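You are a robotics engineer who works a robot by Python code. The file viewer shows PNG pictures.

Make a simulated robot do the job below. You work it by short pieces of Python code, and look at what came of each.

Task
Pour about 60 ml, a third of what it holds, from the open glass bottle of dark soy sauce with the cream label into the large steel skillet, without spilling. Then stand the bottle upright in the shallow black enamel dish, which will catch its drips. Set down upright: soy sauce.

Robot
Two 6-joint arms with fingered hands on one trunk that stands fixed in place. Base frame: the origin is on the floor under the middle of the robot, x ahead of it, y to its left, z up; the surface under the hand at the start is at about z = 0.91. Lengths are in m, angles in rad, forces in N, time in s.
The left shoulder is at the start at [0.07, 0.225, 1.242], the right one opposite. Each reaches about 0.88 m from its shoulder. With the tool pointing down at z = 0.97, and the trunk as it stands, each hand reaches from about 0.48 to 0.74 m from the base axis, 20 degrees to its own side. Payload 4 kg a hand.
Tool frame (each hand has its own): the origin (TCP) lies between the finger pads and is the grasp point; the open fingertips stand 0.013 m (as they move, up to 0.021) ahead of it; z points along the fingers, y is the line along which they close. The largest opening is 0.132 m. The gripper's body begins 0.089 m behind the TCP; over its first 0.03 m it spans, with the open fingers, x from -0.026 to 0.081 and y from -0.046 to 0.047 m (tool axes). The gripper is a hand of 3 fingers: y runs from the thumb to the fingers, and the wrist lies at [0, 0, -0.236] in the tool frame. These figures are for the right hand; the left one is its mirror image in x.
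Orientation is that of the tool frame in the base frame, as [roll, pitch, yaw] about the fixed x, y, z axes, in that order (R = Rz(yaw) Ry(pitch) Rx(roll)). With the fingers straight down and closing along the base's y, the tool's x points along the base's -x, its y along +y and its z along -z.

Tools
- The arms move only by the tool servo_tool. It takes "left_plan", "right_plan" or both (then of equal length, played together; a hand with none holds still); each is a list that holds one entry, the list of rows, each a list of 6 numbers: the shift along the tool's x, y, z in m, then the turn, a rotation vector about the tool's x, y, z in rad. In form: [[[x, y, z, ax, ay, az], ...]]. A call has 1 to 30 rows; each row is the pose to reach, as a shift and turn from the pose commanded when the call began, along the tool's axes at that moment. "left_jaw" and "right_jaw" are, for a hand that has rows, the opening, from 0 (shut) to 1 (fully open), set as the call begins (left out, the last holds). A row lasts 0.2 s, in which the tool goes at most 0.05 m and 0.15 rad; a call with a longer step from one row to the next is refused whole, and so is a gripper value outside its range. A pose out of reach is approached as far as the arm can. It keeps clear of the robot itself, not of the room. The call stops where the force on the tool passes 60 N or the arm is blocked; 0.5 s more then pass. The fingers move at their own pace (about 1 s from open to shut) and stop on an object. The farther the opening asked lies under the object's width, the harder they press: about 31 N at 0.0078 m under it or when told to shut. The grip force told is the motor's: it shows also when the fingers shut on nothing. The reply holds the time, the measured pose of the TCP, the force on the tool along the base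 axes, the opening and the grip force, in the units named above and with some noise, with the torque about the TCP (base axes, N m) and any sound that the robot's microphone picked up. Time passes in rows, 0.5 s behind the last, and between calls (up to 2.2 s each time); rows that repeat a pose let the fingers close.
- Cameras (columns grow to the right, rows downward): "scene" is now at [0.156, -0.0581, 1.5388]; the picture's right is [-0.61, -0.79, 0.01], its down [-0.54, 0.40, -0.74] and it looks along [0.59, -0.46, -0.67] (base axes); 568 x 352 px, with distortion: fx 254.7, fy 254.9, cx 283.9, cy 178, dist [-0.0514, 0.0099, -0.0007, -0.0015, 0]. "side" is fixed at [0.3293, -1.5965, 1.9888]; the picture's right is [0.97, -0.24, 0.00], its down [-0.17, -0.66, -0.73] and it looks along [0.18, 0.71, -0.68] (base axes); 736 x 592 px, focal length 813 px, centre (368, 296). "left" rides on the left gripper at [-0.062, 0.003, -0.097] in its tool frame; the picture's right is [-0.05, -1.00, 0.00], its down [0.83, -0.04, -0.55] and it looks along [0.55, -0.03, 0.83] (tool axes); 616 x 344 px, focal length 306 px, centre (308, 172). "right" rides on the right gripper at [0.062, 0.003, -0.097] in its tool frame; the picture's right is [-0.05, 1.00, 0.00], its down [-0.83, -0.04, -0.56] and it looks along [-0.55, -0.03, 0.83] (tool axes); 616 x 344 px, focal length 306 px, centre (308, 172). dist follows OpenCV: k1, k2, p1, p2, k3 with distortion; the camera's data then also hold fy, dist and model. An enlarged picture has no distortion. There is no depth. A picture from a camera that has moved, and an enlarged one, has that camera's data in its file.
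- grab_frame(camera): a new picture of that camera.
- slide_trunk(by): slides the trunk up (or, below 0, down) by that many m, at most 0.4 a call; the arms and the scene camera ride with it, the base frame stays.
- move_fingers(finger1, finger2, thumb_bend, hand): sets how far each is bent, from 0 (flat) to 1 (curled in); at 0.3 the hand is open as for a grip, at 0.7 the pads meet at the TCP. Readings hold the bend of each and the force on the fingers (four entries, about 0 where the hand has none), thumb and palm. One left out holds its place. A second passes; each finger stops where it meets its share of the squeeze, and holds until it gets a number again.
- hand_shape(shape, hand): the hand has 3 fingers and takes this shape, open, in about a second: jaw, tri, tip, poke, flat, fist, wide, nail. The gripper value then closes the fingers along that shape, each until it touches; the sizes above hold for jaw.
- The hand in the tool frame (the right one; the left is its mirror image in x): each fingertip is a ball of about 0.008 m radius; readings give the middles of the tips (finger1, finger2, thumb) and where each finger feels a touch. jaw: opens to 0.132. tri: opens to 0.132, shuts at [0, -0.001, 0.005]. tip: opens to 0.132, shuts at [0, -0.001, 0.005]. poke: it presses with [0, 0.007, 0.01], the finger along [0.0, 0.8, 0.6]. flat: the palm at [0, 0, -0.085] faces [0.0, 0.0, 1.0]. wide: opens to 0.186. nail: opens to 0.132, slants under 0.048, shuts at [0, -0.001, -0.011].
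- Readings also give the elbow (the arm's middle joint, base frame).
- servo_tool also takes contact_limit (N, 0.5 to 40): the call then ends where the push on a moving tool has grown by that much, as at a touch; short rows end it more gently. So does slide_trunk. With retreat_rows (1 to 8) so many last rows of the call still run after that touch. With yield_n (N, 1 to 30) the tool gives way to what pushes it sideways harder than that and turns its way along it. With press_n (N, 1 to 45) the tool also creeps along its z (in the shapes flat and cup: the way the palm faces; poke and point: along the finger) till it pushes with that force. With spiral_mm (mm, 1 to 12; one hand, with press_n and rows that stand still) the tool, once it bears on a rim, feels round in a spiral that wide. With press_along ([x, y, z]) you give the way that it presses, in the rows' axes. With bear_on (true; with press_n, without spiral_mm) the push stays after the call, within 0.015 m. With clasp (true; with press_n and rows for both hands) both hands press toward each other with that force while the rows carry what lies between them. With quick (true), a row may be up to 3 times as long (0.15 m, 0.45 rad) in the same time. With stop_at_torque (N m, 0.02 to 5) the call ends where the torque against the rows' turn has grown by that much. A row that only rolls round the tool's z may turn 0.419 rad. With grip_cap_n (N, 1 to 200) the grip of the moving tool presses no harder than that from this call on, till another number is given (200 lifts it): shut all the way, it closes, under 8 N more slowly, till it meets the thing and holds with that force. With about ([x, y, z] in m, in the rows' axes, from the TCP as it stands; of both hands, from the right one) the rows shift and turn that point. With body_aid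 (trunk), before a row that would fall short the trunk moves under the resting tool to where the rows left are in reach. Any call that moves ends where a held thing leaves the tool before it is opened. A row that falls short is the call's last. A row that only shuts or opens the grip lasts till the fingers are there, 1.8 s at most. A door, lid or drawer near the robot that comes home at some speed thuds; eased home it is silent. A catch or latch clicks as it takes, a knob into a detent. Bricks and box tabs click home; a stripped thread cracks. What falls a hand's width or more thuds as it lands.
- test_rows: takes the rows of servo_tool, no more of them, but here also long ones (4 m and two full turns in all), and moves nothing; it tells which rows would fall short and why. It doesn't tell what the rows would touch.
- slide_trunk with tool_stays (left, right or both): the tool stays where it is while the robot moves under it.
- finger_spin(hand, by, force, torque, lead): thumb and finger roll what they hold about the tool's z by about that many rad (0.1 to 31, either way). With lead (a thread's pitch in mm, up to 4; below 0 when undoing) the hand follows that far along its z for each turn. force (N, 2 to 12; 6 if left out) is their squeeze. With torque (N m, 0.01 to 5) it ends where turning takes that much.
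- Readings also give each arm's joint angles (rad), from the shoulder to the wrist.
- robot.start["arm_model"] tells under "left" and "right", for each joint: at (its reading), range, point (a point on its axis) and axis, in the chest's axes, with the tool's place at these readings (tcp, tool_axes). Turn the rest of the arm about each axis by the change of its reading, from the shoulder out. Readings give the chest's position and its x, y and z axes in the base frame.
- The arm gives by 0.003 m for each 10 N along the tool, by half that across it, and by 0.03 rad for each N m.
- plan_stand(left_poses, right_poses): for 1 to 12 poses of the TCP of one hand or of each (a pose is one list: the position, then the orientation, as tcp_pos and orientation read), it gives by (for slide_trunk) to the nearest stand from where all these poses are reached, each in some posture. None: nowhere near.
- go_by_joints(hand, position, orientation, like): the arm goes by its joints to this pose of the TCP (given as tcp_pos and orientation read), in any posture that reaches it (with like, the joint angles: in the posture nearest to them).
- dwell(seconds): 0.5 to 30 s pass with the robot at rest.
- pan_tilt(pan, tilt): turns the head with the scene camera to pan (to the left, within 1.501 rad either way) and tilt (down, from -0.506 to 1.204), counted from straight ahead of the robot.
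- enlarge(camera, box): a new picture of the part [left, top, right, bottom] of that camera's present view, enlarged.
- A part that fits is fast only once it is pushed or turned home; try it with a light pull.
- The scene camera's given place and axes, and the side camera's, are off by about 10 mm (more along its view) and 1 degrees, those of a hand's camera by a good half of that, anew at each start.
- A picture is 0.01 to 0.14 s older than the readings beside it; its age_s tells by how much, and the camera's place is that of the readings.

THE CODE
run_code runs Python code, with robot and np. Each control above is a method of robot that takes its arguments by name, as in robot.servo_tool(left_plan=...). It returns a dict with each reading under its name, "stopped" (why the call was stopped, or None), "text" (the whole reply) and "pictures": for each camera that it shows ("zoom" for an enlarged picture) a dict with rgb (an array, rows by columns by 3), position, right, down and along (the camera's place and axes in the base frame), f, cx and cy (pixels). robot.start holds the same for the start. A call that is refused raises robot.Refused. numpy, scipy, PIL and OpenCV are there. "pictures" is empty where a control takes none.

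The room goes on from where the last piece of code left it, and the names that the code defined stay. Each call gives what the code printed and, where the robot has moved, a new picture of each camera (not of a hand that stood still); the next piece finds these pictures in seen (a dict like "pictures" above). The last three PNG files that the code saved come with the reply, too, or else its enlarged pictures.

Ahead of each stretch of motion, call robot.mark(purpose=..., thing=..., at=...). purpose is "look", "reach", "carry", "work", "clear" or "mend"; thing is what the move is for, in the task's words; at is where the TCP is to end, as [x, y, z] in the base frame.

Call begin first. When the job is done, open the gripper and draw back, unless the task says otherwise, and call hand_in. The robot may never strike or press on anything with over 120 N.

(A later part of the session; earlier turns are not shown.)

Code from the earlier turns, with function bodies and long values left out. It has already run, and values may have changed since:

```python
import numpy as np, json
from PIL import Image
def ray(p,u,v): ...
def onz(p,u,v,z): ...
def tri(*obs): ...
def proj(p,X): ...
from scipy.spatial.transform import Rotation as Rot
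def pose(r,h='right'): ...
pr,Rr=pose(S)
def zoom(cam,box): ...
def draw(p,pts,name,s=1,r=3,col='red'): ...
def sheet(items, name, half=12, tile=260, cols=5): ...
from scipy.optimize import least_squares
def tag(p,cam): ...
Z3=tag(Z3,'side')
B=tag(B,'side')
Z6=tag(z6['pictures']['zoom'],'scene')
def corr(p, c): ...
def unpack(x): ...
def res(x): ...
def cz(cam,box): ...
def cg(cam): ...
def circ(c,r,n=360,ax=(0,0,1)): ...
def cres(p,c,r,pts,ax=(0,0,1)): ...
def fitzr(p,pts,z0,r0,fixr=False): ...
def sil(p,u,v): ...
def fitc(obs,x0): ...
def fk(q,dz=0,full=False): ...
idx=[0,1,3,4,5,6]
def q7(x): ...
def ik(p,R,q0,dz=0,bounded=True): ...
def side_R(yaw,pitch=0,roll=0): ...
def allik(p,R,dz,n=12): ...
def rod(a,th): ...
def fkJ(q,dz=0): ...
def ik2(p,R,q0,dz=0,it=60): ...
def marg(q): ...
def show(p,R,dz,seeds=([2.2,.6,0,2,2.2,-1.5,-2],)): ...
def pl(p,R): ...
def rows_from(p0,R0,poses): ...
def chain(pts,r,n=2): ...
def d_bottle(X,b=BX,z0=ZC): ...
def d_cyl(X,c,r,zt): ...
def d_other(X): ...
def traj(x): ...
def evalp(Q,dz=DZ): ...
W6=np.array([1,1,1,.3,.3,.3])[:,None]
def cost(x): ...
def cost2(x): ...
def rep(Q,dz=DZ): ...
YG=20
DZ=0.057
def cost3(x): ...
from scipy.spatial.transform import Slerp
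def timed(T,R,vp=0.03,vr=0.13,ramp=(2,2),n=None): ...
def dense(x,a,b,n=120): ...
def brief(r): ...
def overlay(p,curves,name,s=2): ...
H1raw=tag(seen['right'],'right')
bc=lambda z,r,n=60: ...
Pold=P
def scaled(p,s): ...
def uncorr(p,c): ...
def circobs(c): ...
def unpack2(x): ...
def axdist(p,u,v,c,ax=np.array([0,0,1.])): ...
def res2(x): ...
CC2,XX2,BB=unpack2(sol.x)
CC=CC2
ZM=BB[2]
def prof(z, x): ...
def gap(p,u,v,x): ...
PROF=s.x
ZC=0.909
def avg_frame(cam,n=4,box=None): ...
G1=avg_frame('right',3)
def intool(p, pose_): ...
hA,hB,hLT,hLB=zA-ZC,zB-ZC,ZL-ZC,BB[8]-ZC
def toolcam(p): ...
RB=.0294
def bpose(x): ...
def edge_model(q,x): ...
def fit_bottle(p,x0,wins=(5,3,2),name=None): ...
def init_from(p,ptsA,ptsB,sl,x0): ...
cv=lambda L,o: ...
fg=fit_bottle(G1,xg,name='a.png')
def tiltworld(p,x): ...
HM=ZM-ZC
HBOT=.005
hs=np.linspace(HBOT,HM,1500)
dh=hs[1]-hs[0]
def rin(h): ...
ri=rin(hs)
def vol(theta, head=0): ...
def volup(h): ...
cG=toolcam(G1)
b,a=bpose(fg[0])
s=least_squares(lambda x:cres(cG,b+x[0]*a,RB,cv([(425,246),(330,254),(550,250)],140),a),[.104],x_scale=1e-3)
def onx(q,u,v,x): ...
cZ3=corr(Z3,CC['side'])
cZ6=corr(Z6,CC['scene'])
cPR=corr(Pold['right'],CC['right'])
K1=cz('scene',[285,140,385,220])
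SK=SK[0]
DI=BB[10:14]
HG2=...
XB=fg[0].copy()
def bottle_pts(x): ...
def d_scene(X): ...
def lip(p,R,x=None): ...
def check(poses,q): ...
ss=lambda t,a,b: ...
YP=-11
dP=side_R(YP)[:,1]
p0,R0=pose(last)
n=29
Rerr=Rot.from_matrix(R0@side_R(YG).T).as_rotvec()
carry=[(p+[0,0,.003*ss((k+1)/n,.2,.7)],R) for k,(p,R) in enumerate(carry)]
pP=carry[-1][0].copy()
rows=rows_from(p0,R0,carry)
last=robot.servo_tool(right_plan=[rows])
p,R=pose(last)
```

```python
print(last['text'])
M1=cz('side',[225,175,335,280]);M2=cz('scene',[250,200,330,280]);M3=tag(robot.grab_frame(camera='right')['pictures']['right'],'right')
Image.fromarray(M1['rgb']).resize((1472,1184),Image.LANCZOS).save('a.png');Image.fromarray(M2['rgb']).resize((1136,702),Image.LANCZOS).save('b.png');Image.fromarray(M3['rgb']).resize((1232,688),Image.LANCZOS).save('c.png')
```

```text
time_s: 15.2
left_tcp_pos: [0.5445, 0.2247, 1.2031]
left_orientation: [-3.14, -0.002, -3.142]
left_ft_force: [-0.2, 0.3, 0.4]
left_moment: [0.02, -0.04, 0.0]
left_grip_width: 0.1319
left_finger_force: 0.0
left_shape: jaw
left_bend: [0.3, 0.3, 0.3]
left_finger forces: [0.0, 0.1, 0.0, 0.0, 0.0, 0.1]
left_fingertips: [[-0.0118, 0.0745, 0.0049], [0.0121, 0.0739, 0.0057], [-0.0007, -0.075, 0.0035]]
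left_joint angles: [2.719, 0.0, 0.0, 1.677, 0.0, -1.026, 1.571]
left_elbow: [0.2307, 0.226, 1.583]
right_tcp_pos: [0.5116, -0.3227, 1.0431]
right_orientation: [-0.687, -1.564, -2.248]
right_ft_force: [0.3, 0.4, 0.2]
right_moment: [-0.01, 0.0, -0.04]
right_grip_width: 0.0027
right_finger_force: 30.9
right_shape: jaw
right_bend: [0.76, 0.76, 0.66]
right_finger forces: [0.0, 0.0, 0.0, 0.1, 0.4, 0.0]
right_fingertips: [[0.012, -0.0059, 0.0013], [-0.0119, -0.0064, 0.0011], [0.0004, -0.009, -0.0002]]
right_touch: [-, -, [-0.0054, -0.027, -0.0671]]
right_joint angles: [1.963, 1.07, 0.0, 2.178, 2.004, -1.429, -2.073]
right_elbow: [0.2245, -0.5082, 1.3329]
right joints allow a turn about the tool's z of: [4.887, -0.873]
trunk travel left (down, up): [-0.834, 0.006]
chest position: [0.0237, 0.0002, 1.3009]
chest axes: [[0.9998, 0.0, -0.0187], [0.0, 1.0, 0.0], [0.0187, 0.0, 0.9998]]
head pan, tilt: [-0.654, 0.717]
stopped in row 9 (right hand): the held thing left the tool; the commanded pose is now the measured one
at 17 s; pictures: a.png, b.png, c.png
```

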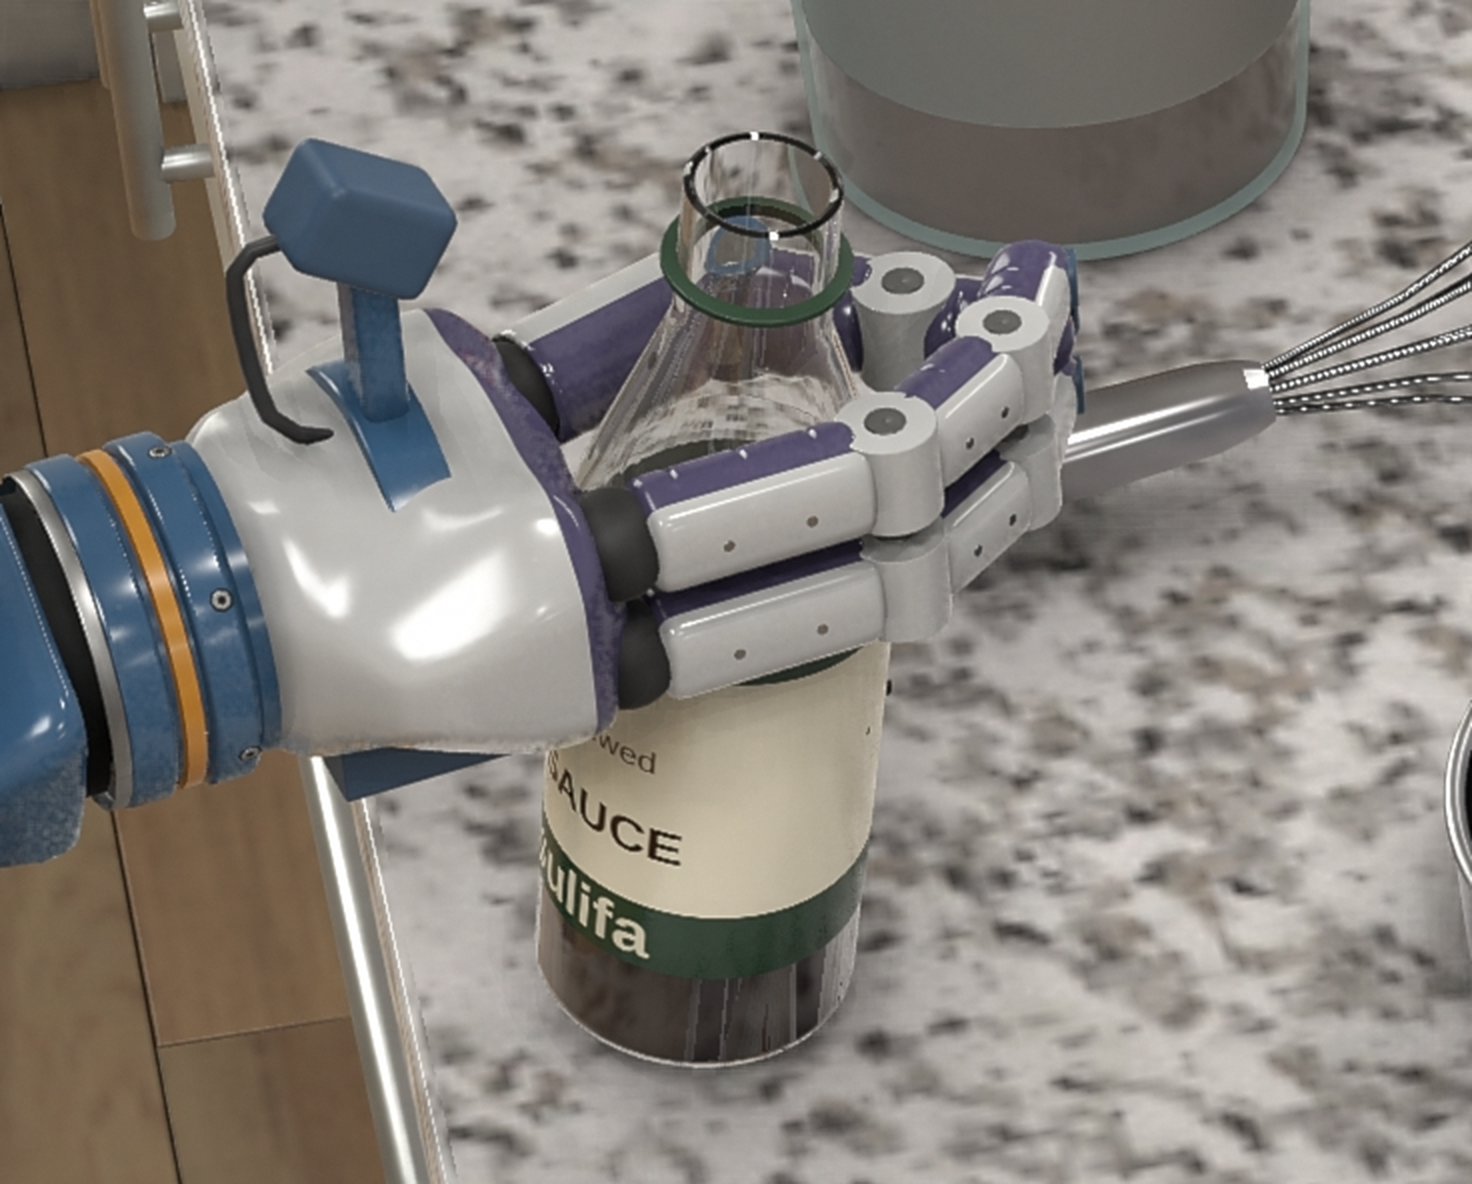

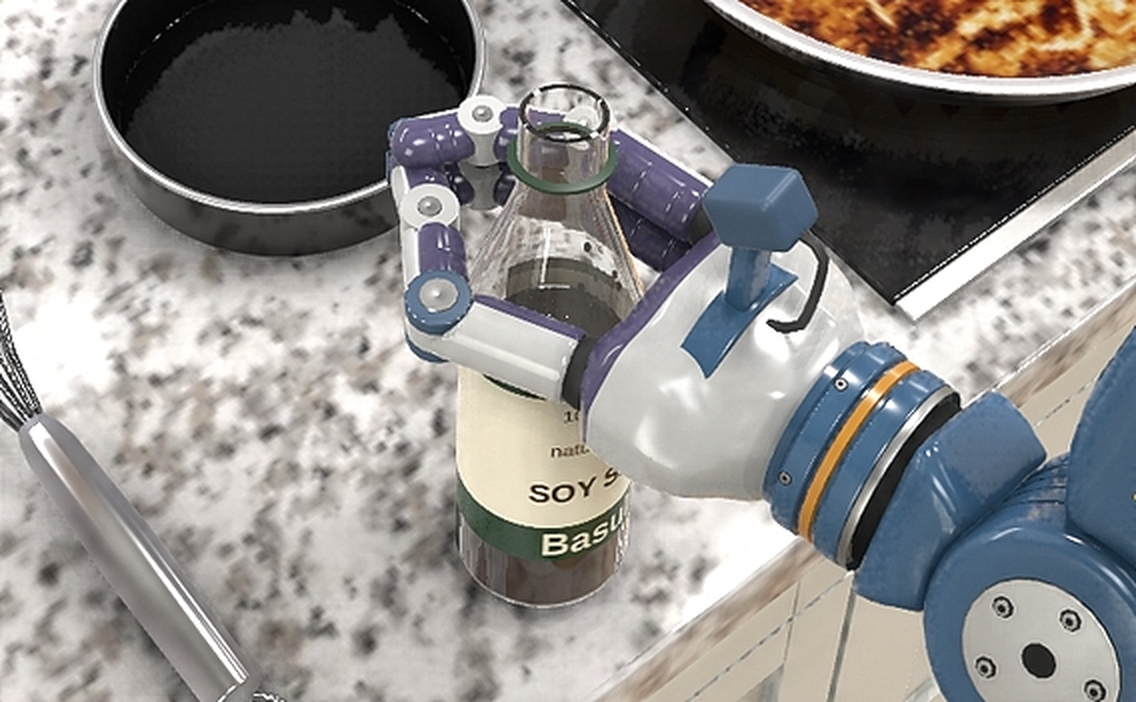

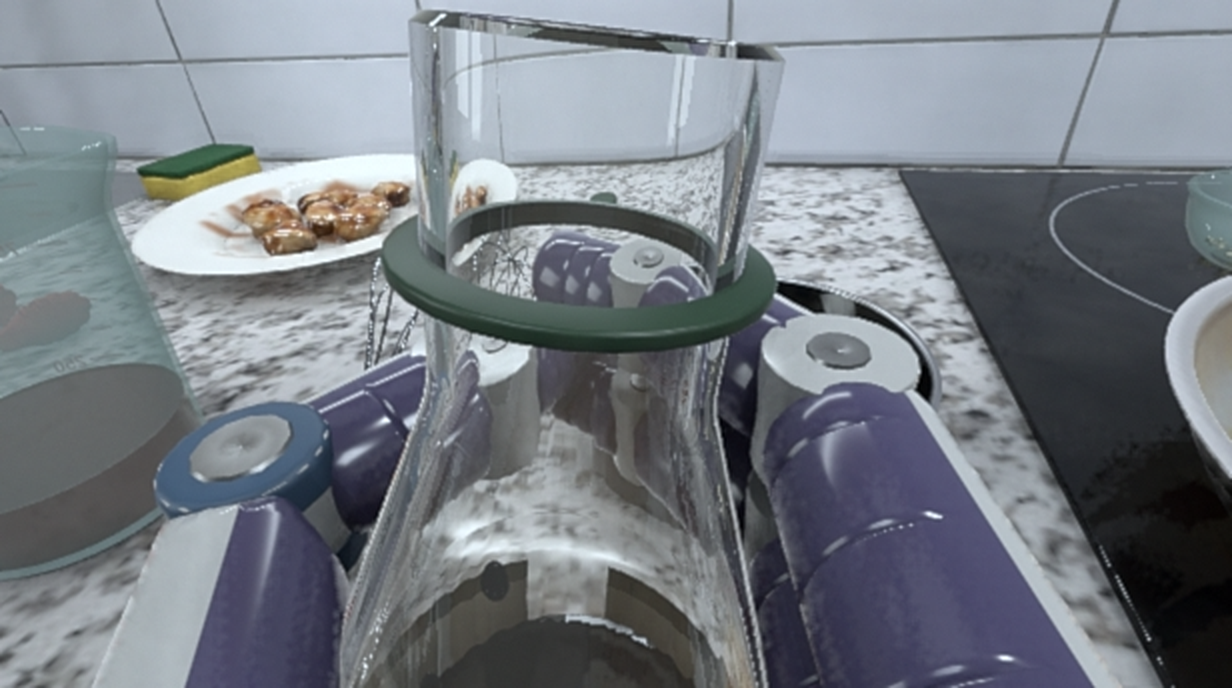

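```python
M1s,M2s=scaled(M1,2),scaled(M2,2);pm,Rmm=pose(last)
def worldcam(p,p_,R_):
    q=toolcam(p);q2=dict(q);q2.update(position=p_+R_@q['position'],right=R_@q['right'],down=R_@q['down'],along=R_@q['along']);return q2
M3s=scaled(worldcam(M3,pm,Rmm),2)
def f(x):
    b=x[:3];a=np.array([x[3],x[4],1]);a/=np.linalg.norm(a)
    return np.concatenate([cres(M1s,b+HM*a,.0137,[(682,185),(844,185),(760,130),(768,240)],a)/2,cres(M1s,b+(BB[4]-ZC)*a,.0165,[(661,262),(854,262)],a)/2,
      cres(M1s,b+hB*a,RB,[(720,918),(600,888),(830,891)],a)/2,cres(M1s,b+hLB*a,RB,[(715,979),(620,960),(810,957)],a)/2,
      [(abs(axdist(M1s,u,v,b,a))-RB)*4000 for u,v in[(543,800),(539,890),(882,700),(868,850)]],
      cres(M2s,b+HM*a,.0137,[(518,113),(610,113),(565,82),(562,144)],a)/2,cres(M2s,b+hB*a,RB,[(545,527),(490,511),(600,519)],a)/2,
      [(abs(axdist(M2s,u,v,b,a))-RB)*3000 for u,v in[(457,420),(456,490)]],
      cres(M3s,b+(BB[4]-ZC)*a,.0165,[(383,260),(776,285)],a)/20])
s=least_squares(f,[.44,-.31,.912,.1,-.1],x_scale=[1e-3]*3+[1e-2]*2);print(s.x,np.round(s.fun,1))
bM=s.x[:3];aM=np.array([s.x[3],s.x[4],1]);aM/=np.linalg.norm(aM);print('tilt',np.degrees(np.arccos(aM[2])))
for h in(0,.078,.11,.13,.16,.189):print(h,Rmm.T@(bM+h*aM-pm))
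cM=scaled(toolcam(M3),2)
print('finger knuckle',onx(cM,838,349,.023),'mid',onx(cM,648,258,.023),'thumb knuckle',onx(cM,238,447,.012),onx(cM,490,343,.011))
c0=scaled(toolcam(H1raw),2.4);print('open',onx(c0,1378,466,.023),onx(c0,1283,306,.023),onx(c0,125,583,.012),onx(c0,198,421,.011))
print('edge',onz(M1s,400,1000,.909),onz(M1s,225,170,.909),onz(M2s,620,680,.909))
```

```text
[ 0.4429 -0.314   0.9127  0.124  -0.1258] [ 0.3  0.3 -0.6 -0.   0.6  0.2  0.7 -1.2 -1.7  0.9  0.3  0.  -0.2 -1.9
 -2.  -0.4 -0.2  0.1 -1.5  0.3 -0.3 -0.5 -2.5  0.5 -0.3  0.9 -1.2]
tilt 10.018109322507287
0 [-0.1301 -0.0221 -0.0661]
0.078 [-0.0533 -0.011  -0.0583]
0.11 [-0.0218 -0.0064 -0.0552]
0.13 [-0.0021 -0.0036 -0.0532]
0.16 [ 0.0274  0.0007 -0.0502]
0.189 [ 0.056   0.0048 -0.0473]
finger knuckle [ 0.023   0.0306 -0.0421] mid [ 0.023   0.0105 -0.0171] thumb knuckle [ 0.012  -0.0413 -0.0427] [ 0.011  -0.0142 -0.0197]
open [ 0.023   0.0579 -0.0508] [ 0.023   0.0675 -0.0218] [ 0.012  -0.0542 -0.0486] [ 0.011  -0.0668 -0.0183]
edge [ 0.3897 -0.3061  0.909 ] [ 0.39  -0.038  0.909] [ 0.3897 -0.3052  0.909 ]
at 17 s; pictures: none, as the robot has not moved
```

```python
YG2=14;Rg2=side_R(YG2);ax2=np.array([.4427,-.3138])
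pE=np.array([*ax2,1.038])+0.047*Rg2[:,2]
n=10;ease=[(pm+(pE-pm)*ss(t,0,1),Slerp([0,1],Rot.from_matrix([Rmm,Rg2]))(ss(t,0,1)).as_matrix()) for t in np.arange(1,n+1)/n]
q=np.array(last['right_joint angles'])
for p_,R_ in [ease[4],ease[-1],(pE-[0,0,.054],Rg2)]:
    q,e=ik2(p_,R_,q,DZ);print(np.round(p_,3),np.round(q[idx],2),e,np.linalg.svd(fkJ(q,DZ)[2]*W6)[1][-1])
rows=rows_from(pm,Rmm,ease)
tr=robot.test_rows(right_plan=[rows_from(pm,Rmm,ease+[(pE-[0,0,.027],Rg2),(pE-[0,0,.054],Rg2)])]);print(tr['text'])
assert 'every row is in reach' in tr['text']
robot.mark(purpose='mend',thing='soy sauce bottle',at=[float(v) for v in pE])
last=robot.servo_tool(right_plan=[rows],right_jaw=0.55);brief(last)
```

```text
[ 0.5   -0.313  1.041] [ 1.95  1.1   2.21  1.96 -1.42 -2.11] 6.570535215820294e-07 0.03527095932744227
[ 0.488 -0.302  1.038] [ 1.92  1.09  2.23  1.94 -1.44 -2.14] 2.0060686863150123e-06 0.03433830909053756
[ 0.488 -0.302  0.984] [ 1.65  0.75  2.07  2.11 -1.78 -1.98] 6.791462681630232e-09 0.06548351080654909
every row is in reach
right fingertips at the last pose, as now bent (base frame): [[0.49, -0.295, 0.996], [0.49, -0.296, 0.972], [0.488, -0.295, 0.984]]
stopped None
time_s 19.3
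right_tcp_pos [0.4909, -0.303, 1.0381]
right_orientation [1.817, -1.568, 1.558]
right_ft_force [-0.5, 0.7, -0.5]
right_moment [0.01, -0.02, 0.0]
right_grip_width 0.0732
right_finger_force 0.1
right_bend [0.48, 0.48, 0.48]
right_finger forces [0.0, 0.0, 0.1, 0.1, 0.0, 0.0]
right_fingertips [[0.012, 0.0444, 0.0047], [-0.012, 0.044, 0.0046], [-0.0002, -0.0457, 0.004]]
right_joint angles [1.904, 1.049, 0.0, 2.225, 1.972, -1.491, -2.124]
trunk travel left (down, up) [-0.834, 0.006]
chest axes [[0.9998, 0.0, -0.019], [0.0, 1.0, 0.0001], [0.019, -0.0001, 0.9998]]
[]
at 19 s; pictures: scene, right, side
```

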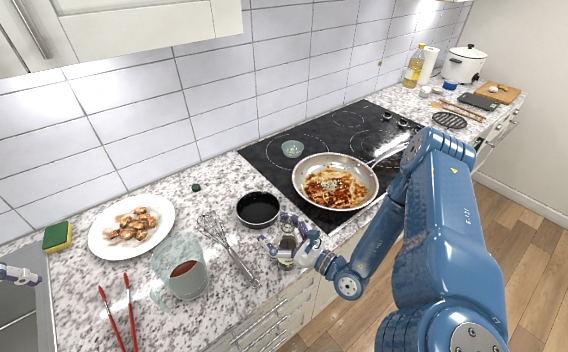

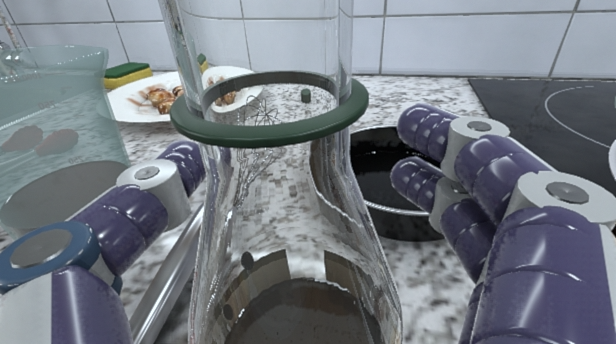

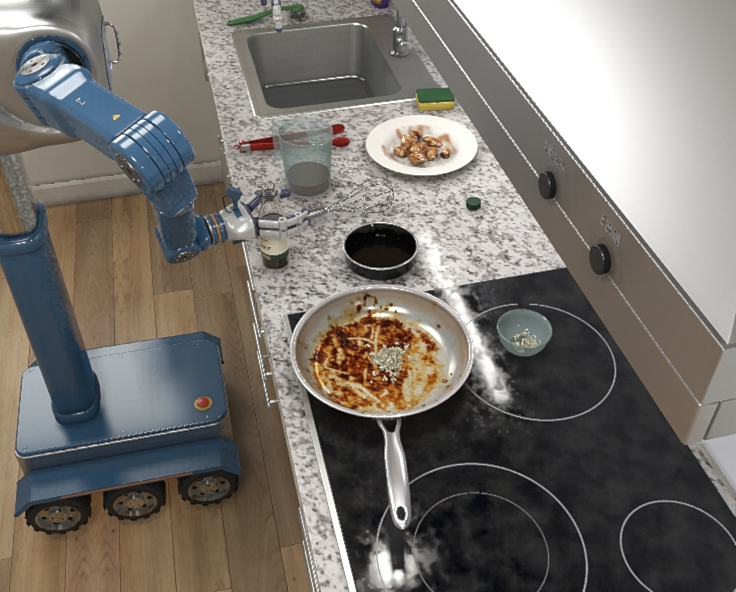

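```python
N1=cz('side',[225,175,335,280]);N2=cz('scene',[250,200,330,280]);N3=avg_frame('right',2)
pn,Rn=pose(last);N3w=worldcam(N3,pn,Rn)
cur=lambda b,a:[(circ(b+h*a,r,50,a),'red') for h,r in[(HM,.0137),(BB[4]-ZC,.0165),(hB,RB),(hLB,RB),(hLT,RB)]]
b0=np.array([*ax2,ZC]);a0=np.array([0,0,1.])
overlay(N1,cur(b0,a0),'a.png',2);overlay(N2,cur(b0,a0),'b.png',2);overlay(N3w,cur(b0,a0)+[(circ(b0+[0,0,.0895],.027,60),'cyan')],'c.png',2)
```

```text
at 19 s; pictures: a.png, b.png, c.png
```

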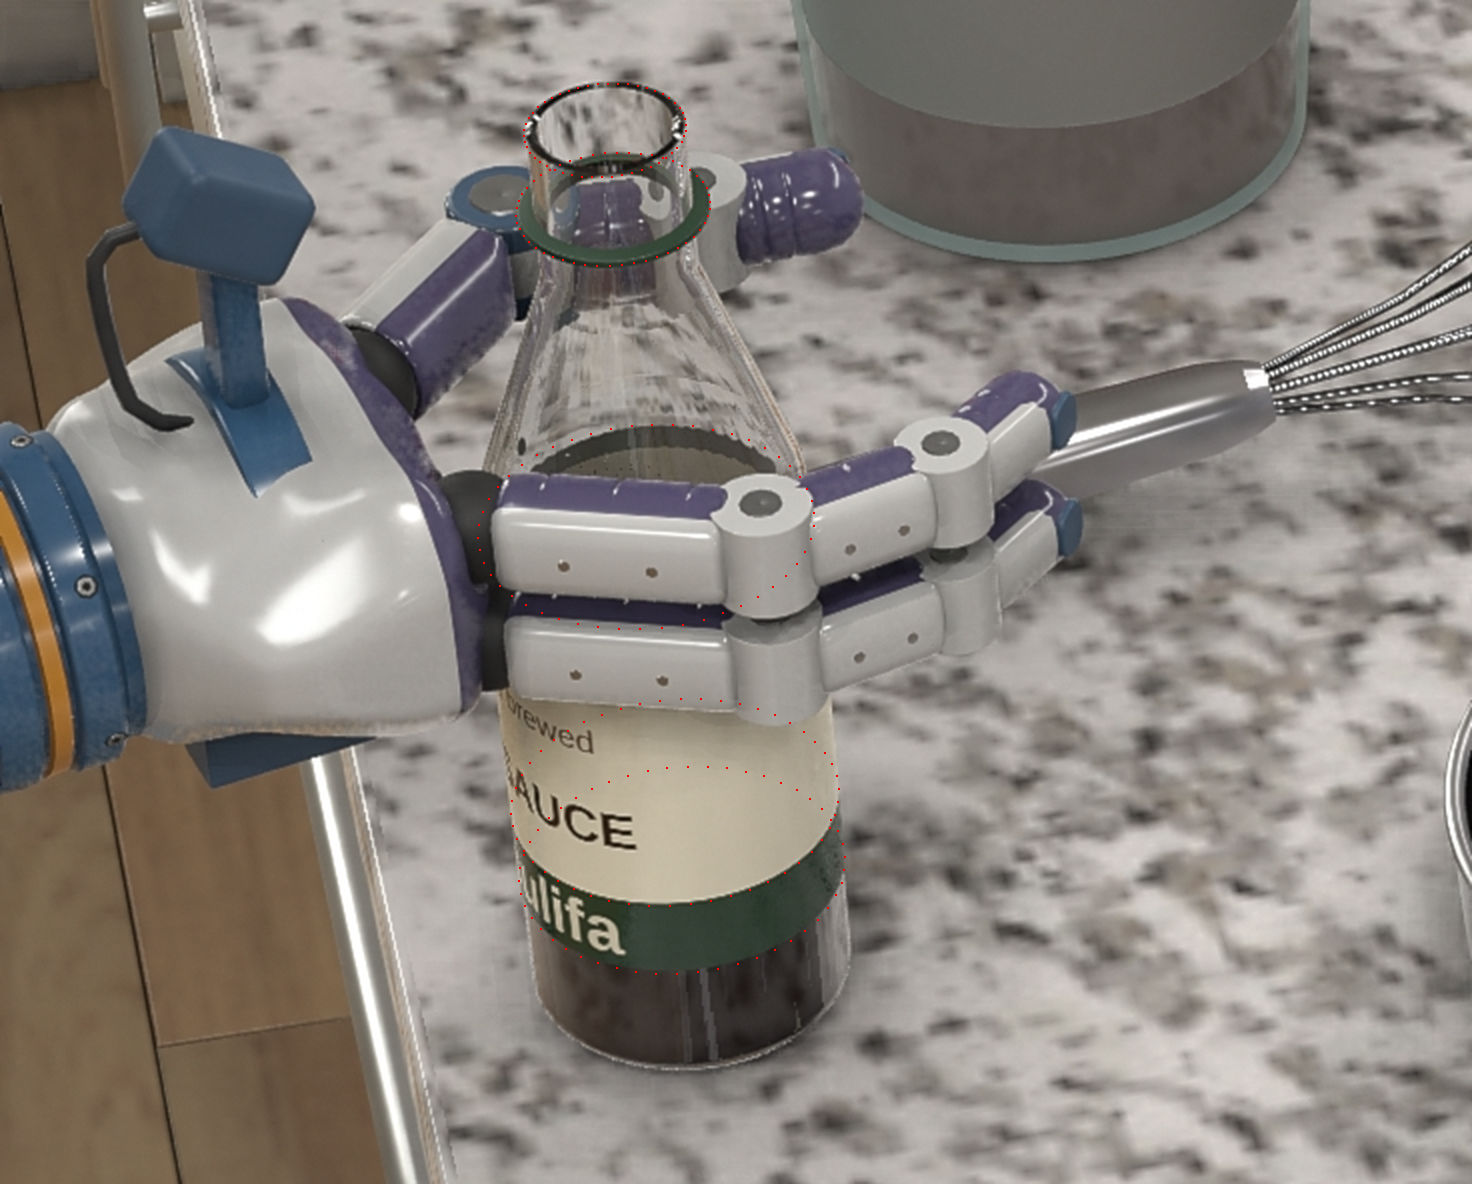

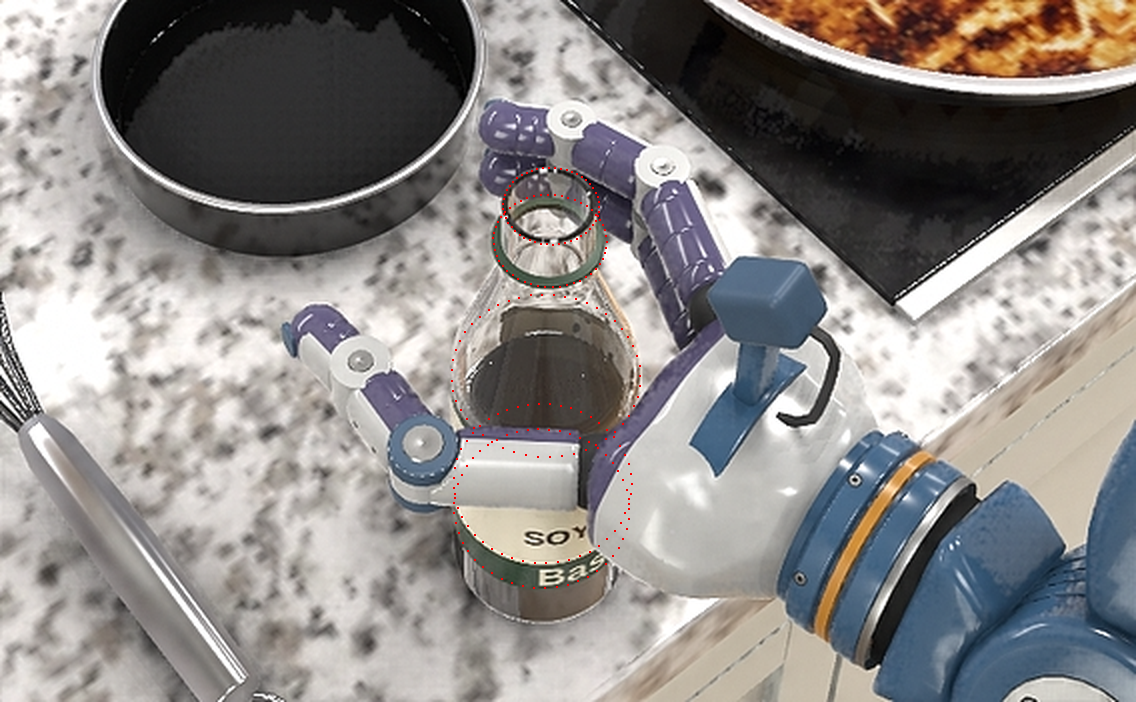

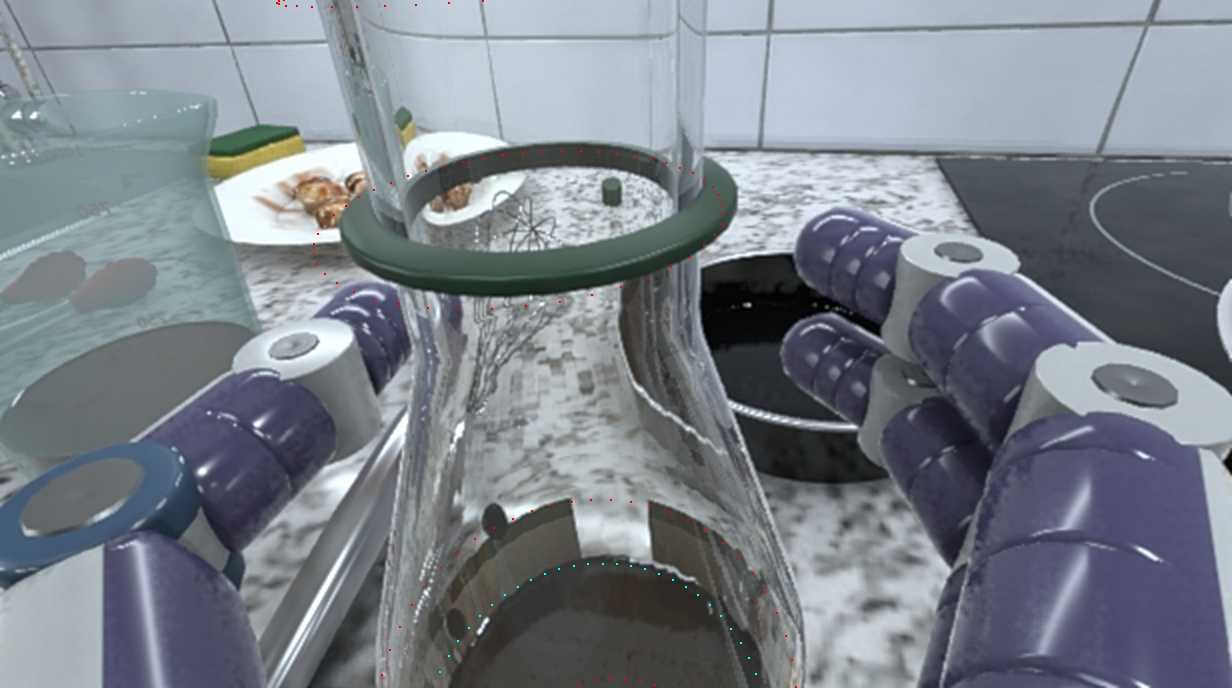

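```python
cB=corr(B,CC['side']);N1s=scaled(N1,2)
def f(x):
    X,w,z1_,z2_=x
    return np.concatenate([(proj(cB,pr+np.array([[X,-w,z1_],[X,-w,z2_],[X,w,z2_]])@Rr.T)-[[520,172],[520,97],[513,81]]).ravel(),(proj(N1s,pn+Rn@np.array([X,w,z2_]))[0]-[212,786])/3])
s=least_squares(f,[-.045,.015,-.118,-.148],x_scale=1e-3);print(s.x,s.fun)
Image.fromarray(zoom('side',[230,200,370,312])['rgb']).save('a.png')
Image.fromarray(zoom('side',[335,212,425,285])['rgb']).save('b.png')
Image.fromarray(zoom('scene',[225,185,295,235])['rgb']).save('c.png')
```

```text
[-0.045   0.0068 -0.1035 -0.1337] [ 1.9365 -0.0606 -0.4589 -1.6071 -0.8742 -0.6779  2.721  -1.8356]
at 19 s; pictures: a.png, b.png, c.png
```

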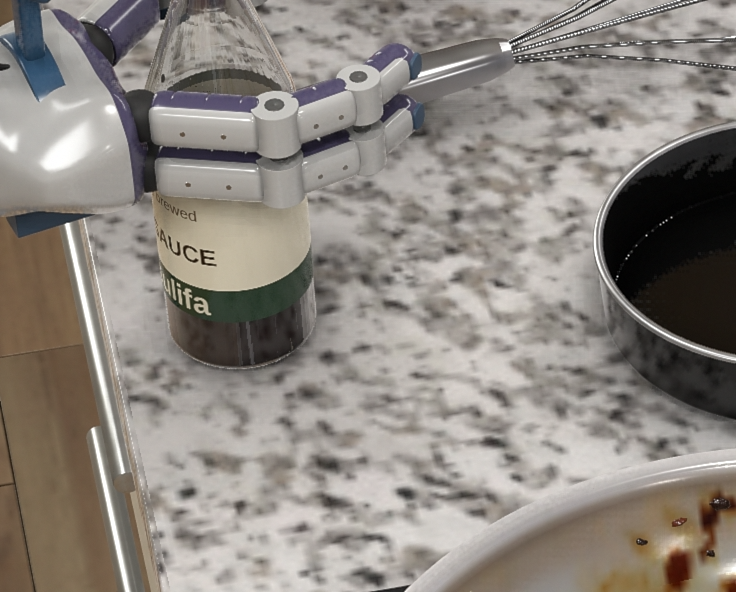

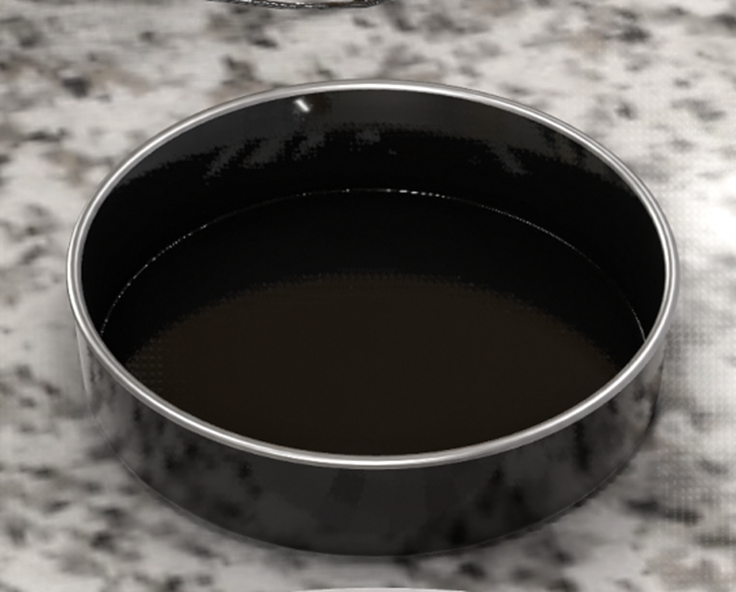

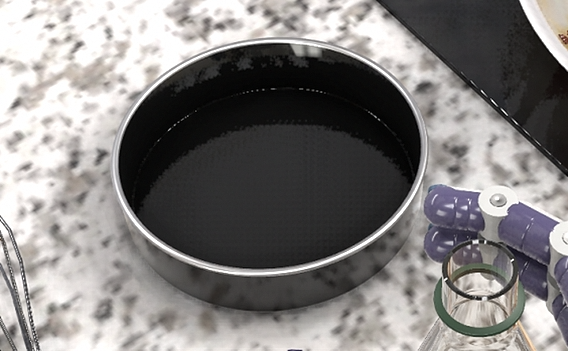

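```python
HG=0.090
pG=np.array([*ax2,ZC+HG])+0.048*Rg2[:,2]
n=5;down=[(pn+(pG-pn)*ss(t,0,1),Slerp([0,1],Rot.from_matrix([Rn,Rg2]))(ss(t,0,1)).as_matrix()) for t in np.arange(1,n+1)/n]
robot.mark(purpose='mend',thing='soy sauce bottle',at=[float(v) for v in pG])
last=robot.servo_tool(right_plan=[rows_from(pn,Rn,down)]);brief(last)
p,R=pose(last);print(R.T@(np.array([*ax2,p[2]])-p),Rot.from_matrix(Rg2@R.T).as_rotvec())
PRE2=avg_frame('right',2);PRE2pose=(p,R)
if last['stopped'] is None and max(last['right_finger forces'])<1:
    last=robot.servo_tool(right_plan=[[[0,0,0,0,0,0]]],right_jaw=0.0);brief(last)
Image.fromarray(PRE2['rgb']).resize((1232,688),Image.LANCZOS).save('a.png')
```

```text
stopped None
time_s 20.6
right_tcp_pos [0.4909, -0.3006, 0.9985]
right_orientation [-2.606, -1.565, -0.285]
right_ft_force [-1.0, 0.2, 0.6]
right_moment [-0.02, -0.01, 0.01]
right_grip_width 0.0732
right_finger_force 0.0
right_bend [0.48, 0.48, 0.48]
right_finger forces [0.0, 0.0, 0.0, 0.0, 0.0, 0.0]
right_fingertips [[0.012, 0.0444, 0.0047], [-0.012, 0.044, 0.0046], [-0.0002, -0.0457, 0.004]]
right_joint angles [1.717, 0.817, 0.0, 2.108, 2.066, -1.705, -2.009]
trunk travel left (down, up) [-0.834, 0.006]
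chest axes [[0.9998, 0.0, -0.0193], [0.0, 1.0, 0.0], [0.0193, 0.0, 0.9998]]
[]
[-0.0002  0.0008 -0.05  ] [-0.0016 -0.0056 -0.0062]
stopped None
time_s 23.9
right_tcp_pos [0.4912, -0.3003, 0.9988]
right_orientation [-2.742, -1.564, -0.15]
right_ft_force [-0.2, 1.2, 0.2]
right_moment [0.02, 0.01, 0.0]
right_grip_width 0.005
right_finger_force 30.5
right_bend [0.73, 0.73, 0.71]
right_finger forces [12.8, 12.4, 0.0, 0.1, 25.2, 0.0]
right_fingertips [[0.0126, 0.0035, 0.0011], [-0.0123, 0.0018, 0.0008], [0.0, -0.0025, 0.0004]]
right_joint angles [1.719, 0.817, 0.0, 2.112, 2.07, -1.705, -2.009]
trunk travel left (down, up) [-0.834, 0.006]
chest axes [[0.9998, 0.0, -0.0193], [0.0, 1.0, -0.0001], [0.0193, 0.0001, 0.9998]]
['right_touch: [[0.0113, 0.0286, -0.0517], [-0.011, 0.0289, -0.0514], [0.0002, -0.0235, -0.0339]]']
at 24 s; pictures: scene, right, side, a.png
```

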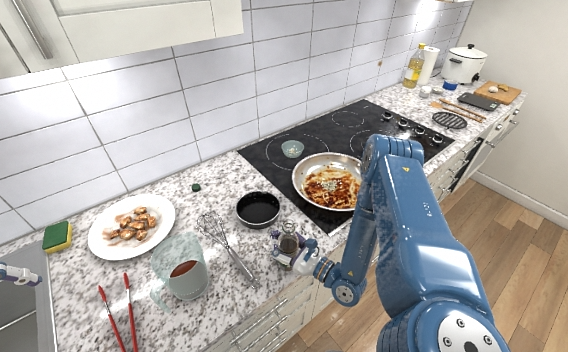

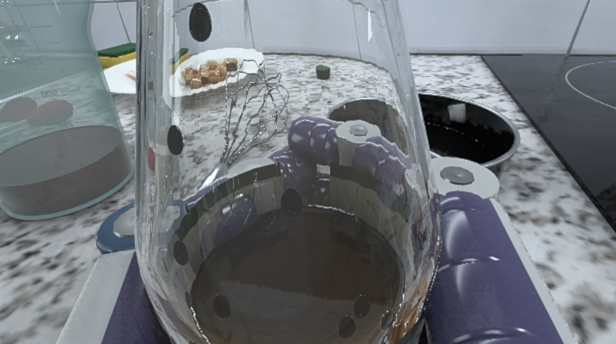

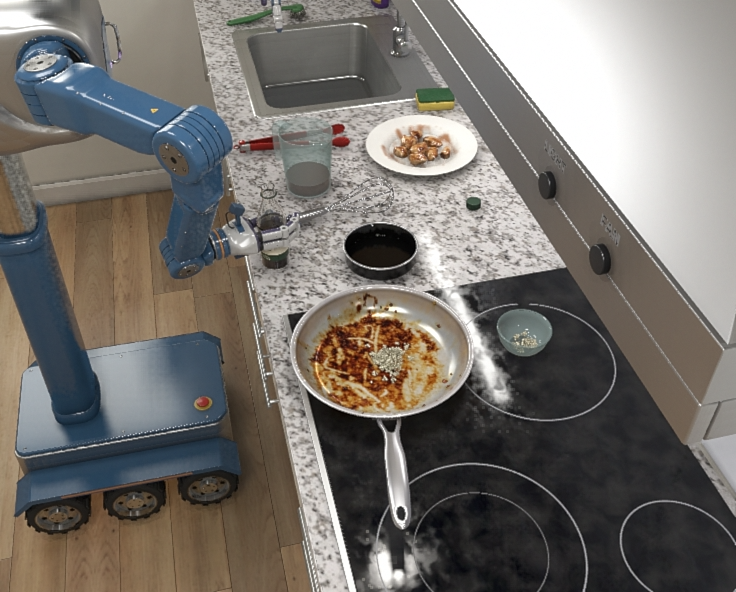

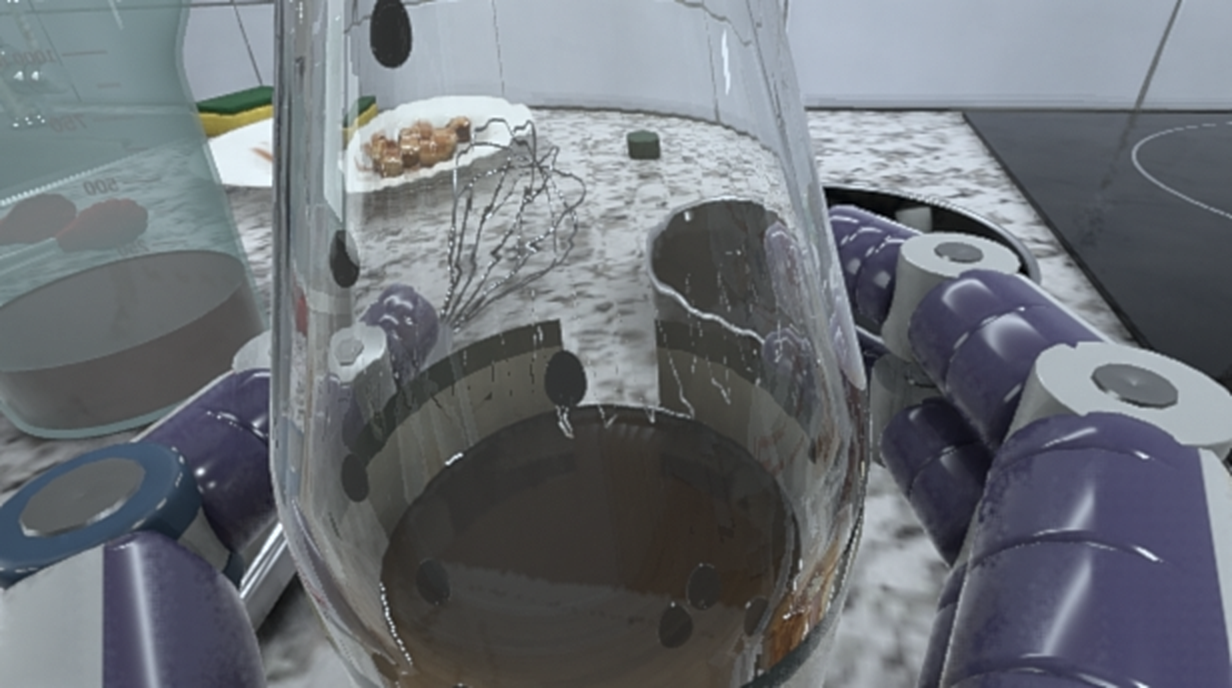

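```python
last=robot.dwell(seconds=1.5);brief(last);print(last['right_mean force'])
O1=cz('side',[225,175,335,280]);O2=cz('scene',[250,200,330,280])
overlay(O1,cur(b0,a0),'a.png',1.5);overlay(O2,cur(b0,a0),'b.png',2)
```

```text
stopped None
time_s 25.4
right_tcp_pos [0.4912, -0.3003, 0.9988]
right_orientation [-2.8, -1.564, -0.09]
right_ft_force [1.1, 2.4, 0.7]
right_moment [0.0, 0.0, -0.05]
right_grip_width 0.0046
right_finger_force 30.7
right_bend [0.73, 0.73, 0.71]
right_finger forces [12.9, 13.2, 0.1, 0.0, 25.8, 0.0]
right_fingertips [[0.0126, 0.0035, 0.0011], [-0.0127, 0.003, 0.0006], [0.0, -0.0025, 0.0004]]
right_joint angles [1.719, 0.817, 0.0, 2.112, 2.07, -1.703, -2.009]
trunk travel left (down, up) [-0.834, 0.006]
chest axes [[0.9998, 0.0, -0.0193], [0.0, 1.0, -0.0002], [0.0193, 0.0002, 0.9998]]
['right_touch: [[0.0121, 0.0287, -0.0516], [-0.0113, 0.0291, -0.0509], [0.0001, -0.024, -0.034]]']
[1.06, 0.97, 0.62]
at 25 s; pictures: scene, right, side, a.png, b.png
```

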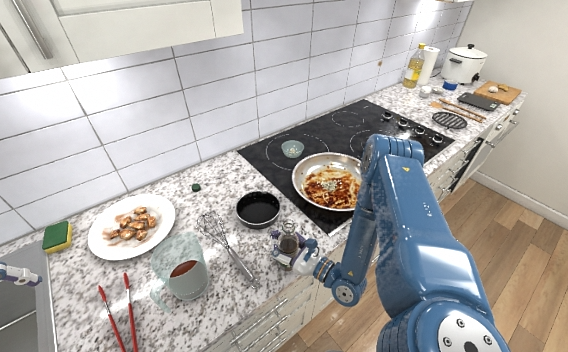

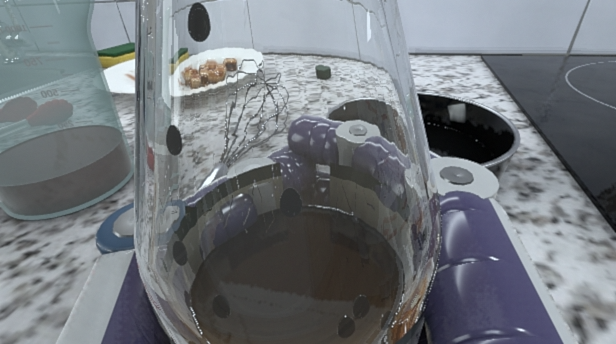

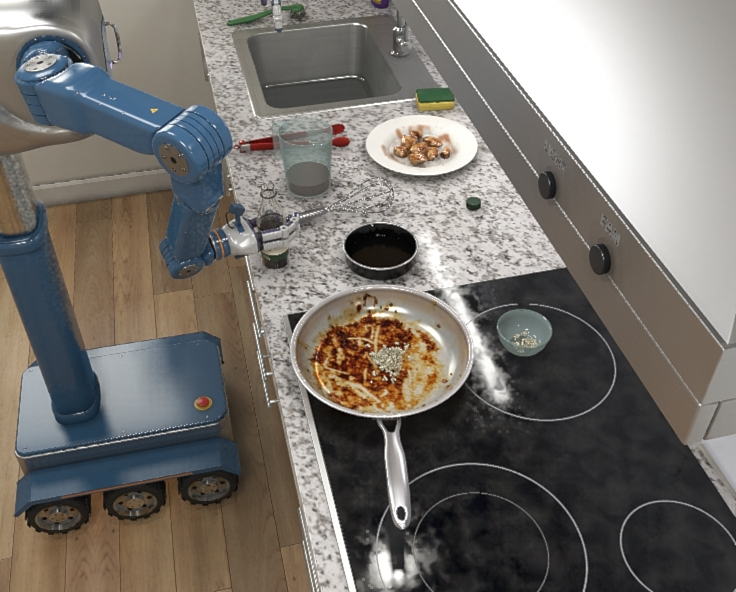

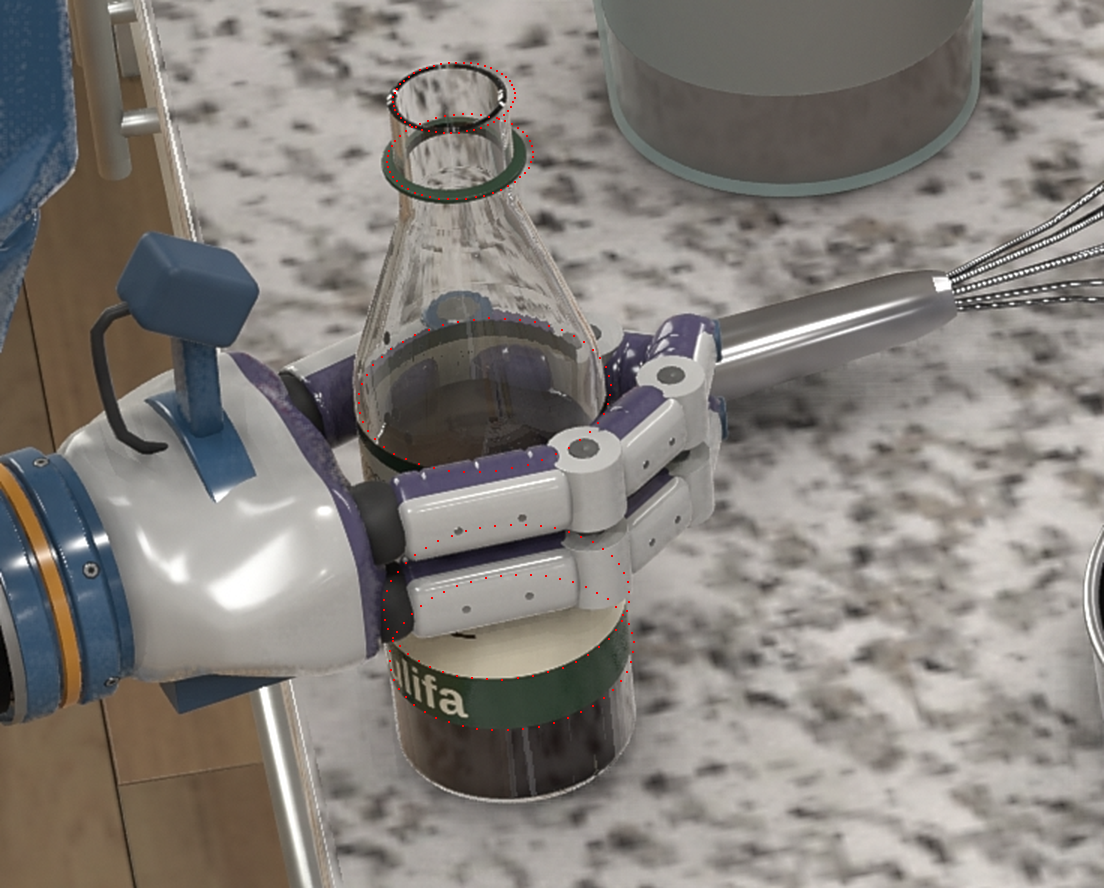

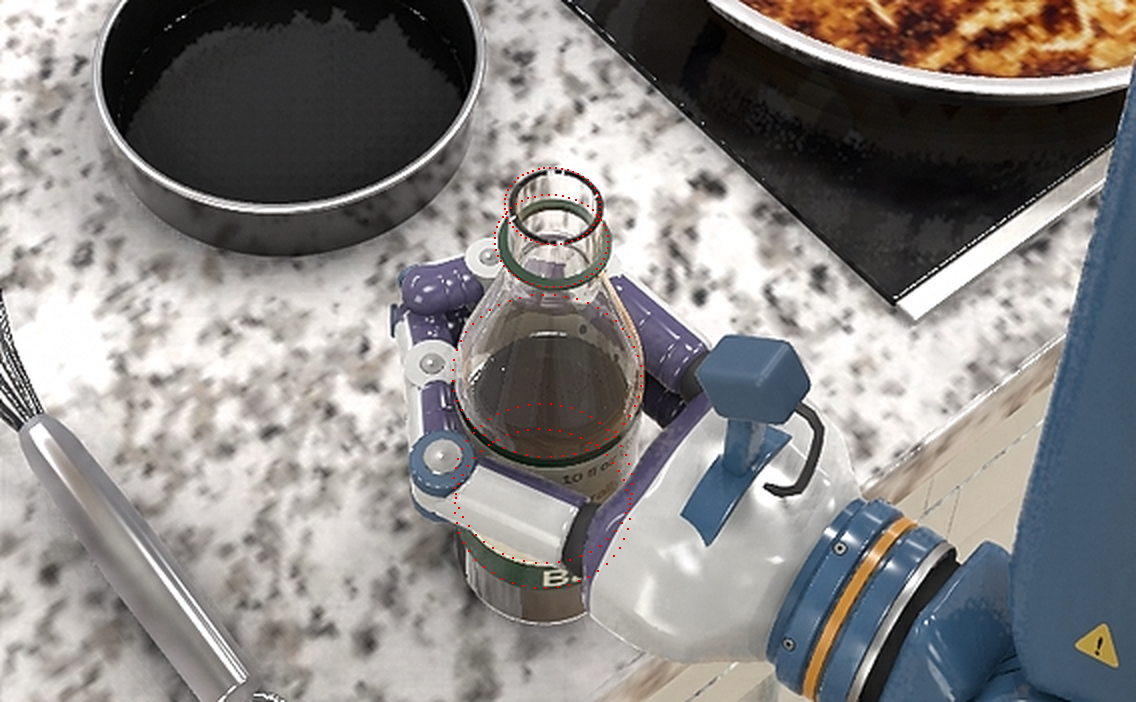

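```python
robot.mark(purpose='mend',thing='soy sauce bottle',at=[float(v) for v in pG])
last=robot.move_fingers(finger1=0.95,finger2=0.95,thumb_bend=0.95,hand='right');brief(last);print(last['right_shape'])
O1=cz('side',[225,175,335,280]);O2=cz('scene',[250,200,330,280])
overlay(O1,cur(b0,a0),'a.png',1.5);overlay(O2,cur(b0,a0),'b.png',2)
```

```text
stopped None
time_s 26.3
right_tcp_pos [0.4911, -0.3003, 0.9987]
right_orientation [-2.762, -1.563, -0.129]
right_ft_force [-0.4, 1.2, 1.0]
right_moment [0.01, 0.0, -0.09]
right_grip_width 0.0002
right_finger_force 11.3
right_bend [0.74, 0.74, 0.71]
right_finger forces [6.4, 4.5, 0.0, 0.1, 11.3, 0.0]
right_fingertips [[0.0119, 0.0008, -0.0007], [-0.0124, 0.0016, -0.0006], [0.0001, -0.0021, -0.0021]]
right_joint angles [1.719, 0.817, 0.0, 2.112, 2.072, -1.705, -2.009]
trunk travel left (down, up) [-0.834, 0.006]
chest axes [[0.9998, 0.0, -0.0192], [0.0, 1.0, -0.0002], [0.0192, 0.0002, 0.9998]]
['right_touch: [[0.0123, 0.0289, -0.0505], [-0.0107, 0.0295, -0.051], [0.0004, -0.0232, -0.0336]]']
fingers
at 26 s; pictures: scene, right, side, a.png, b.png
```

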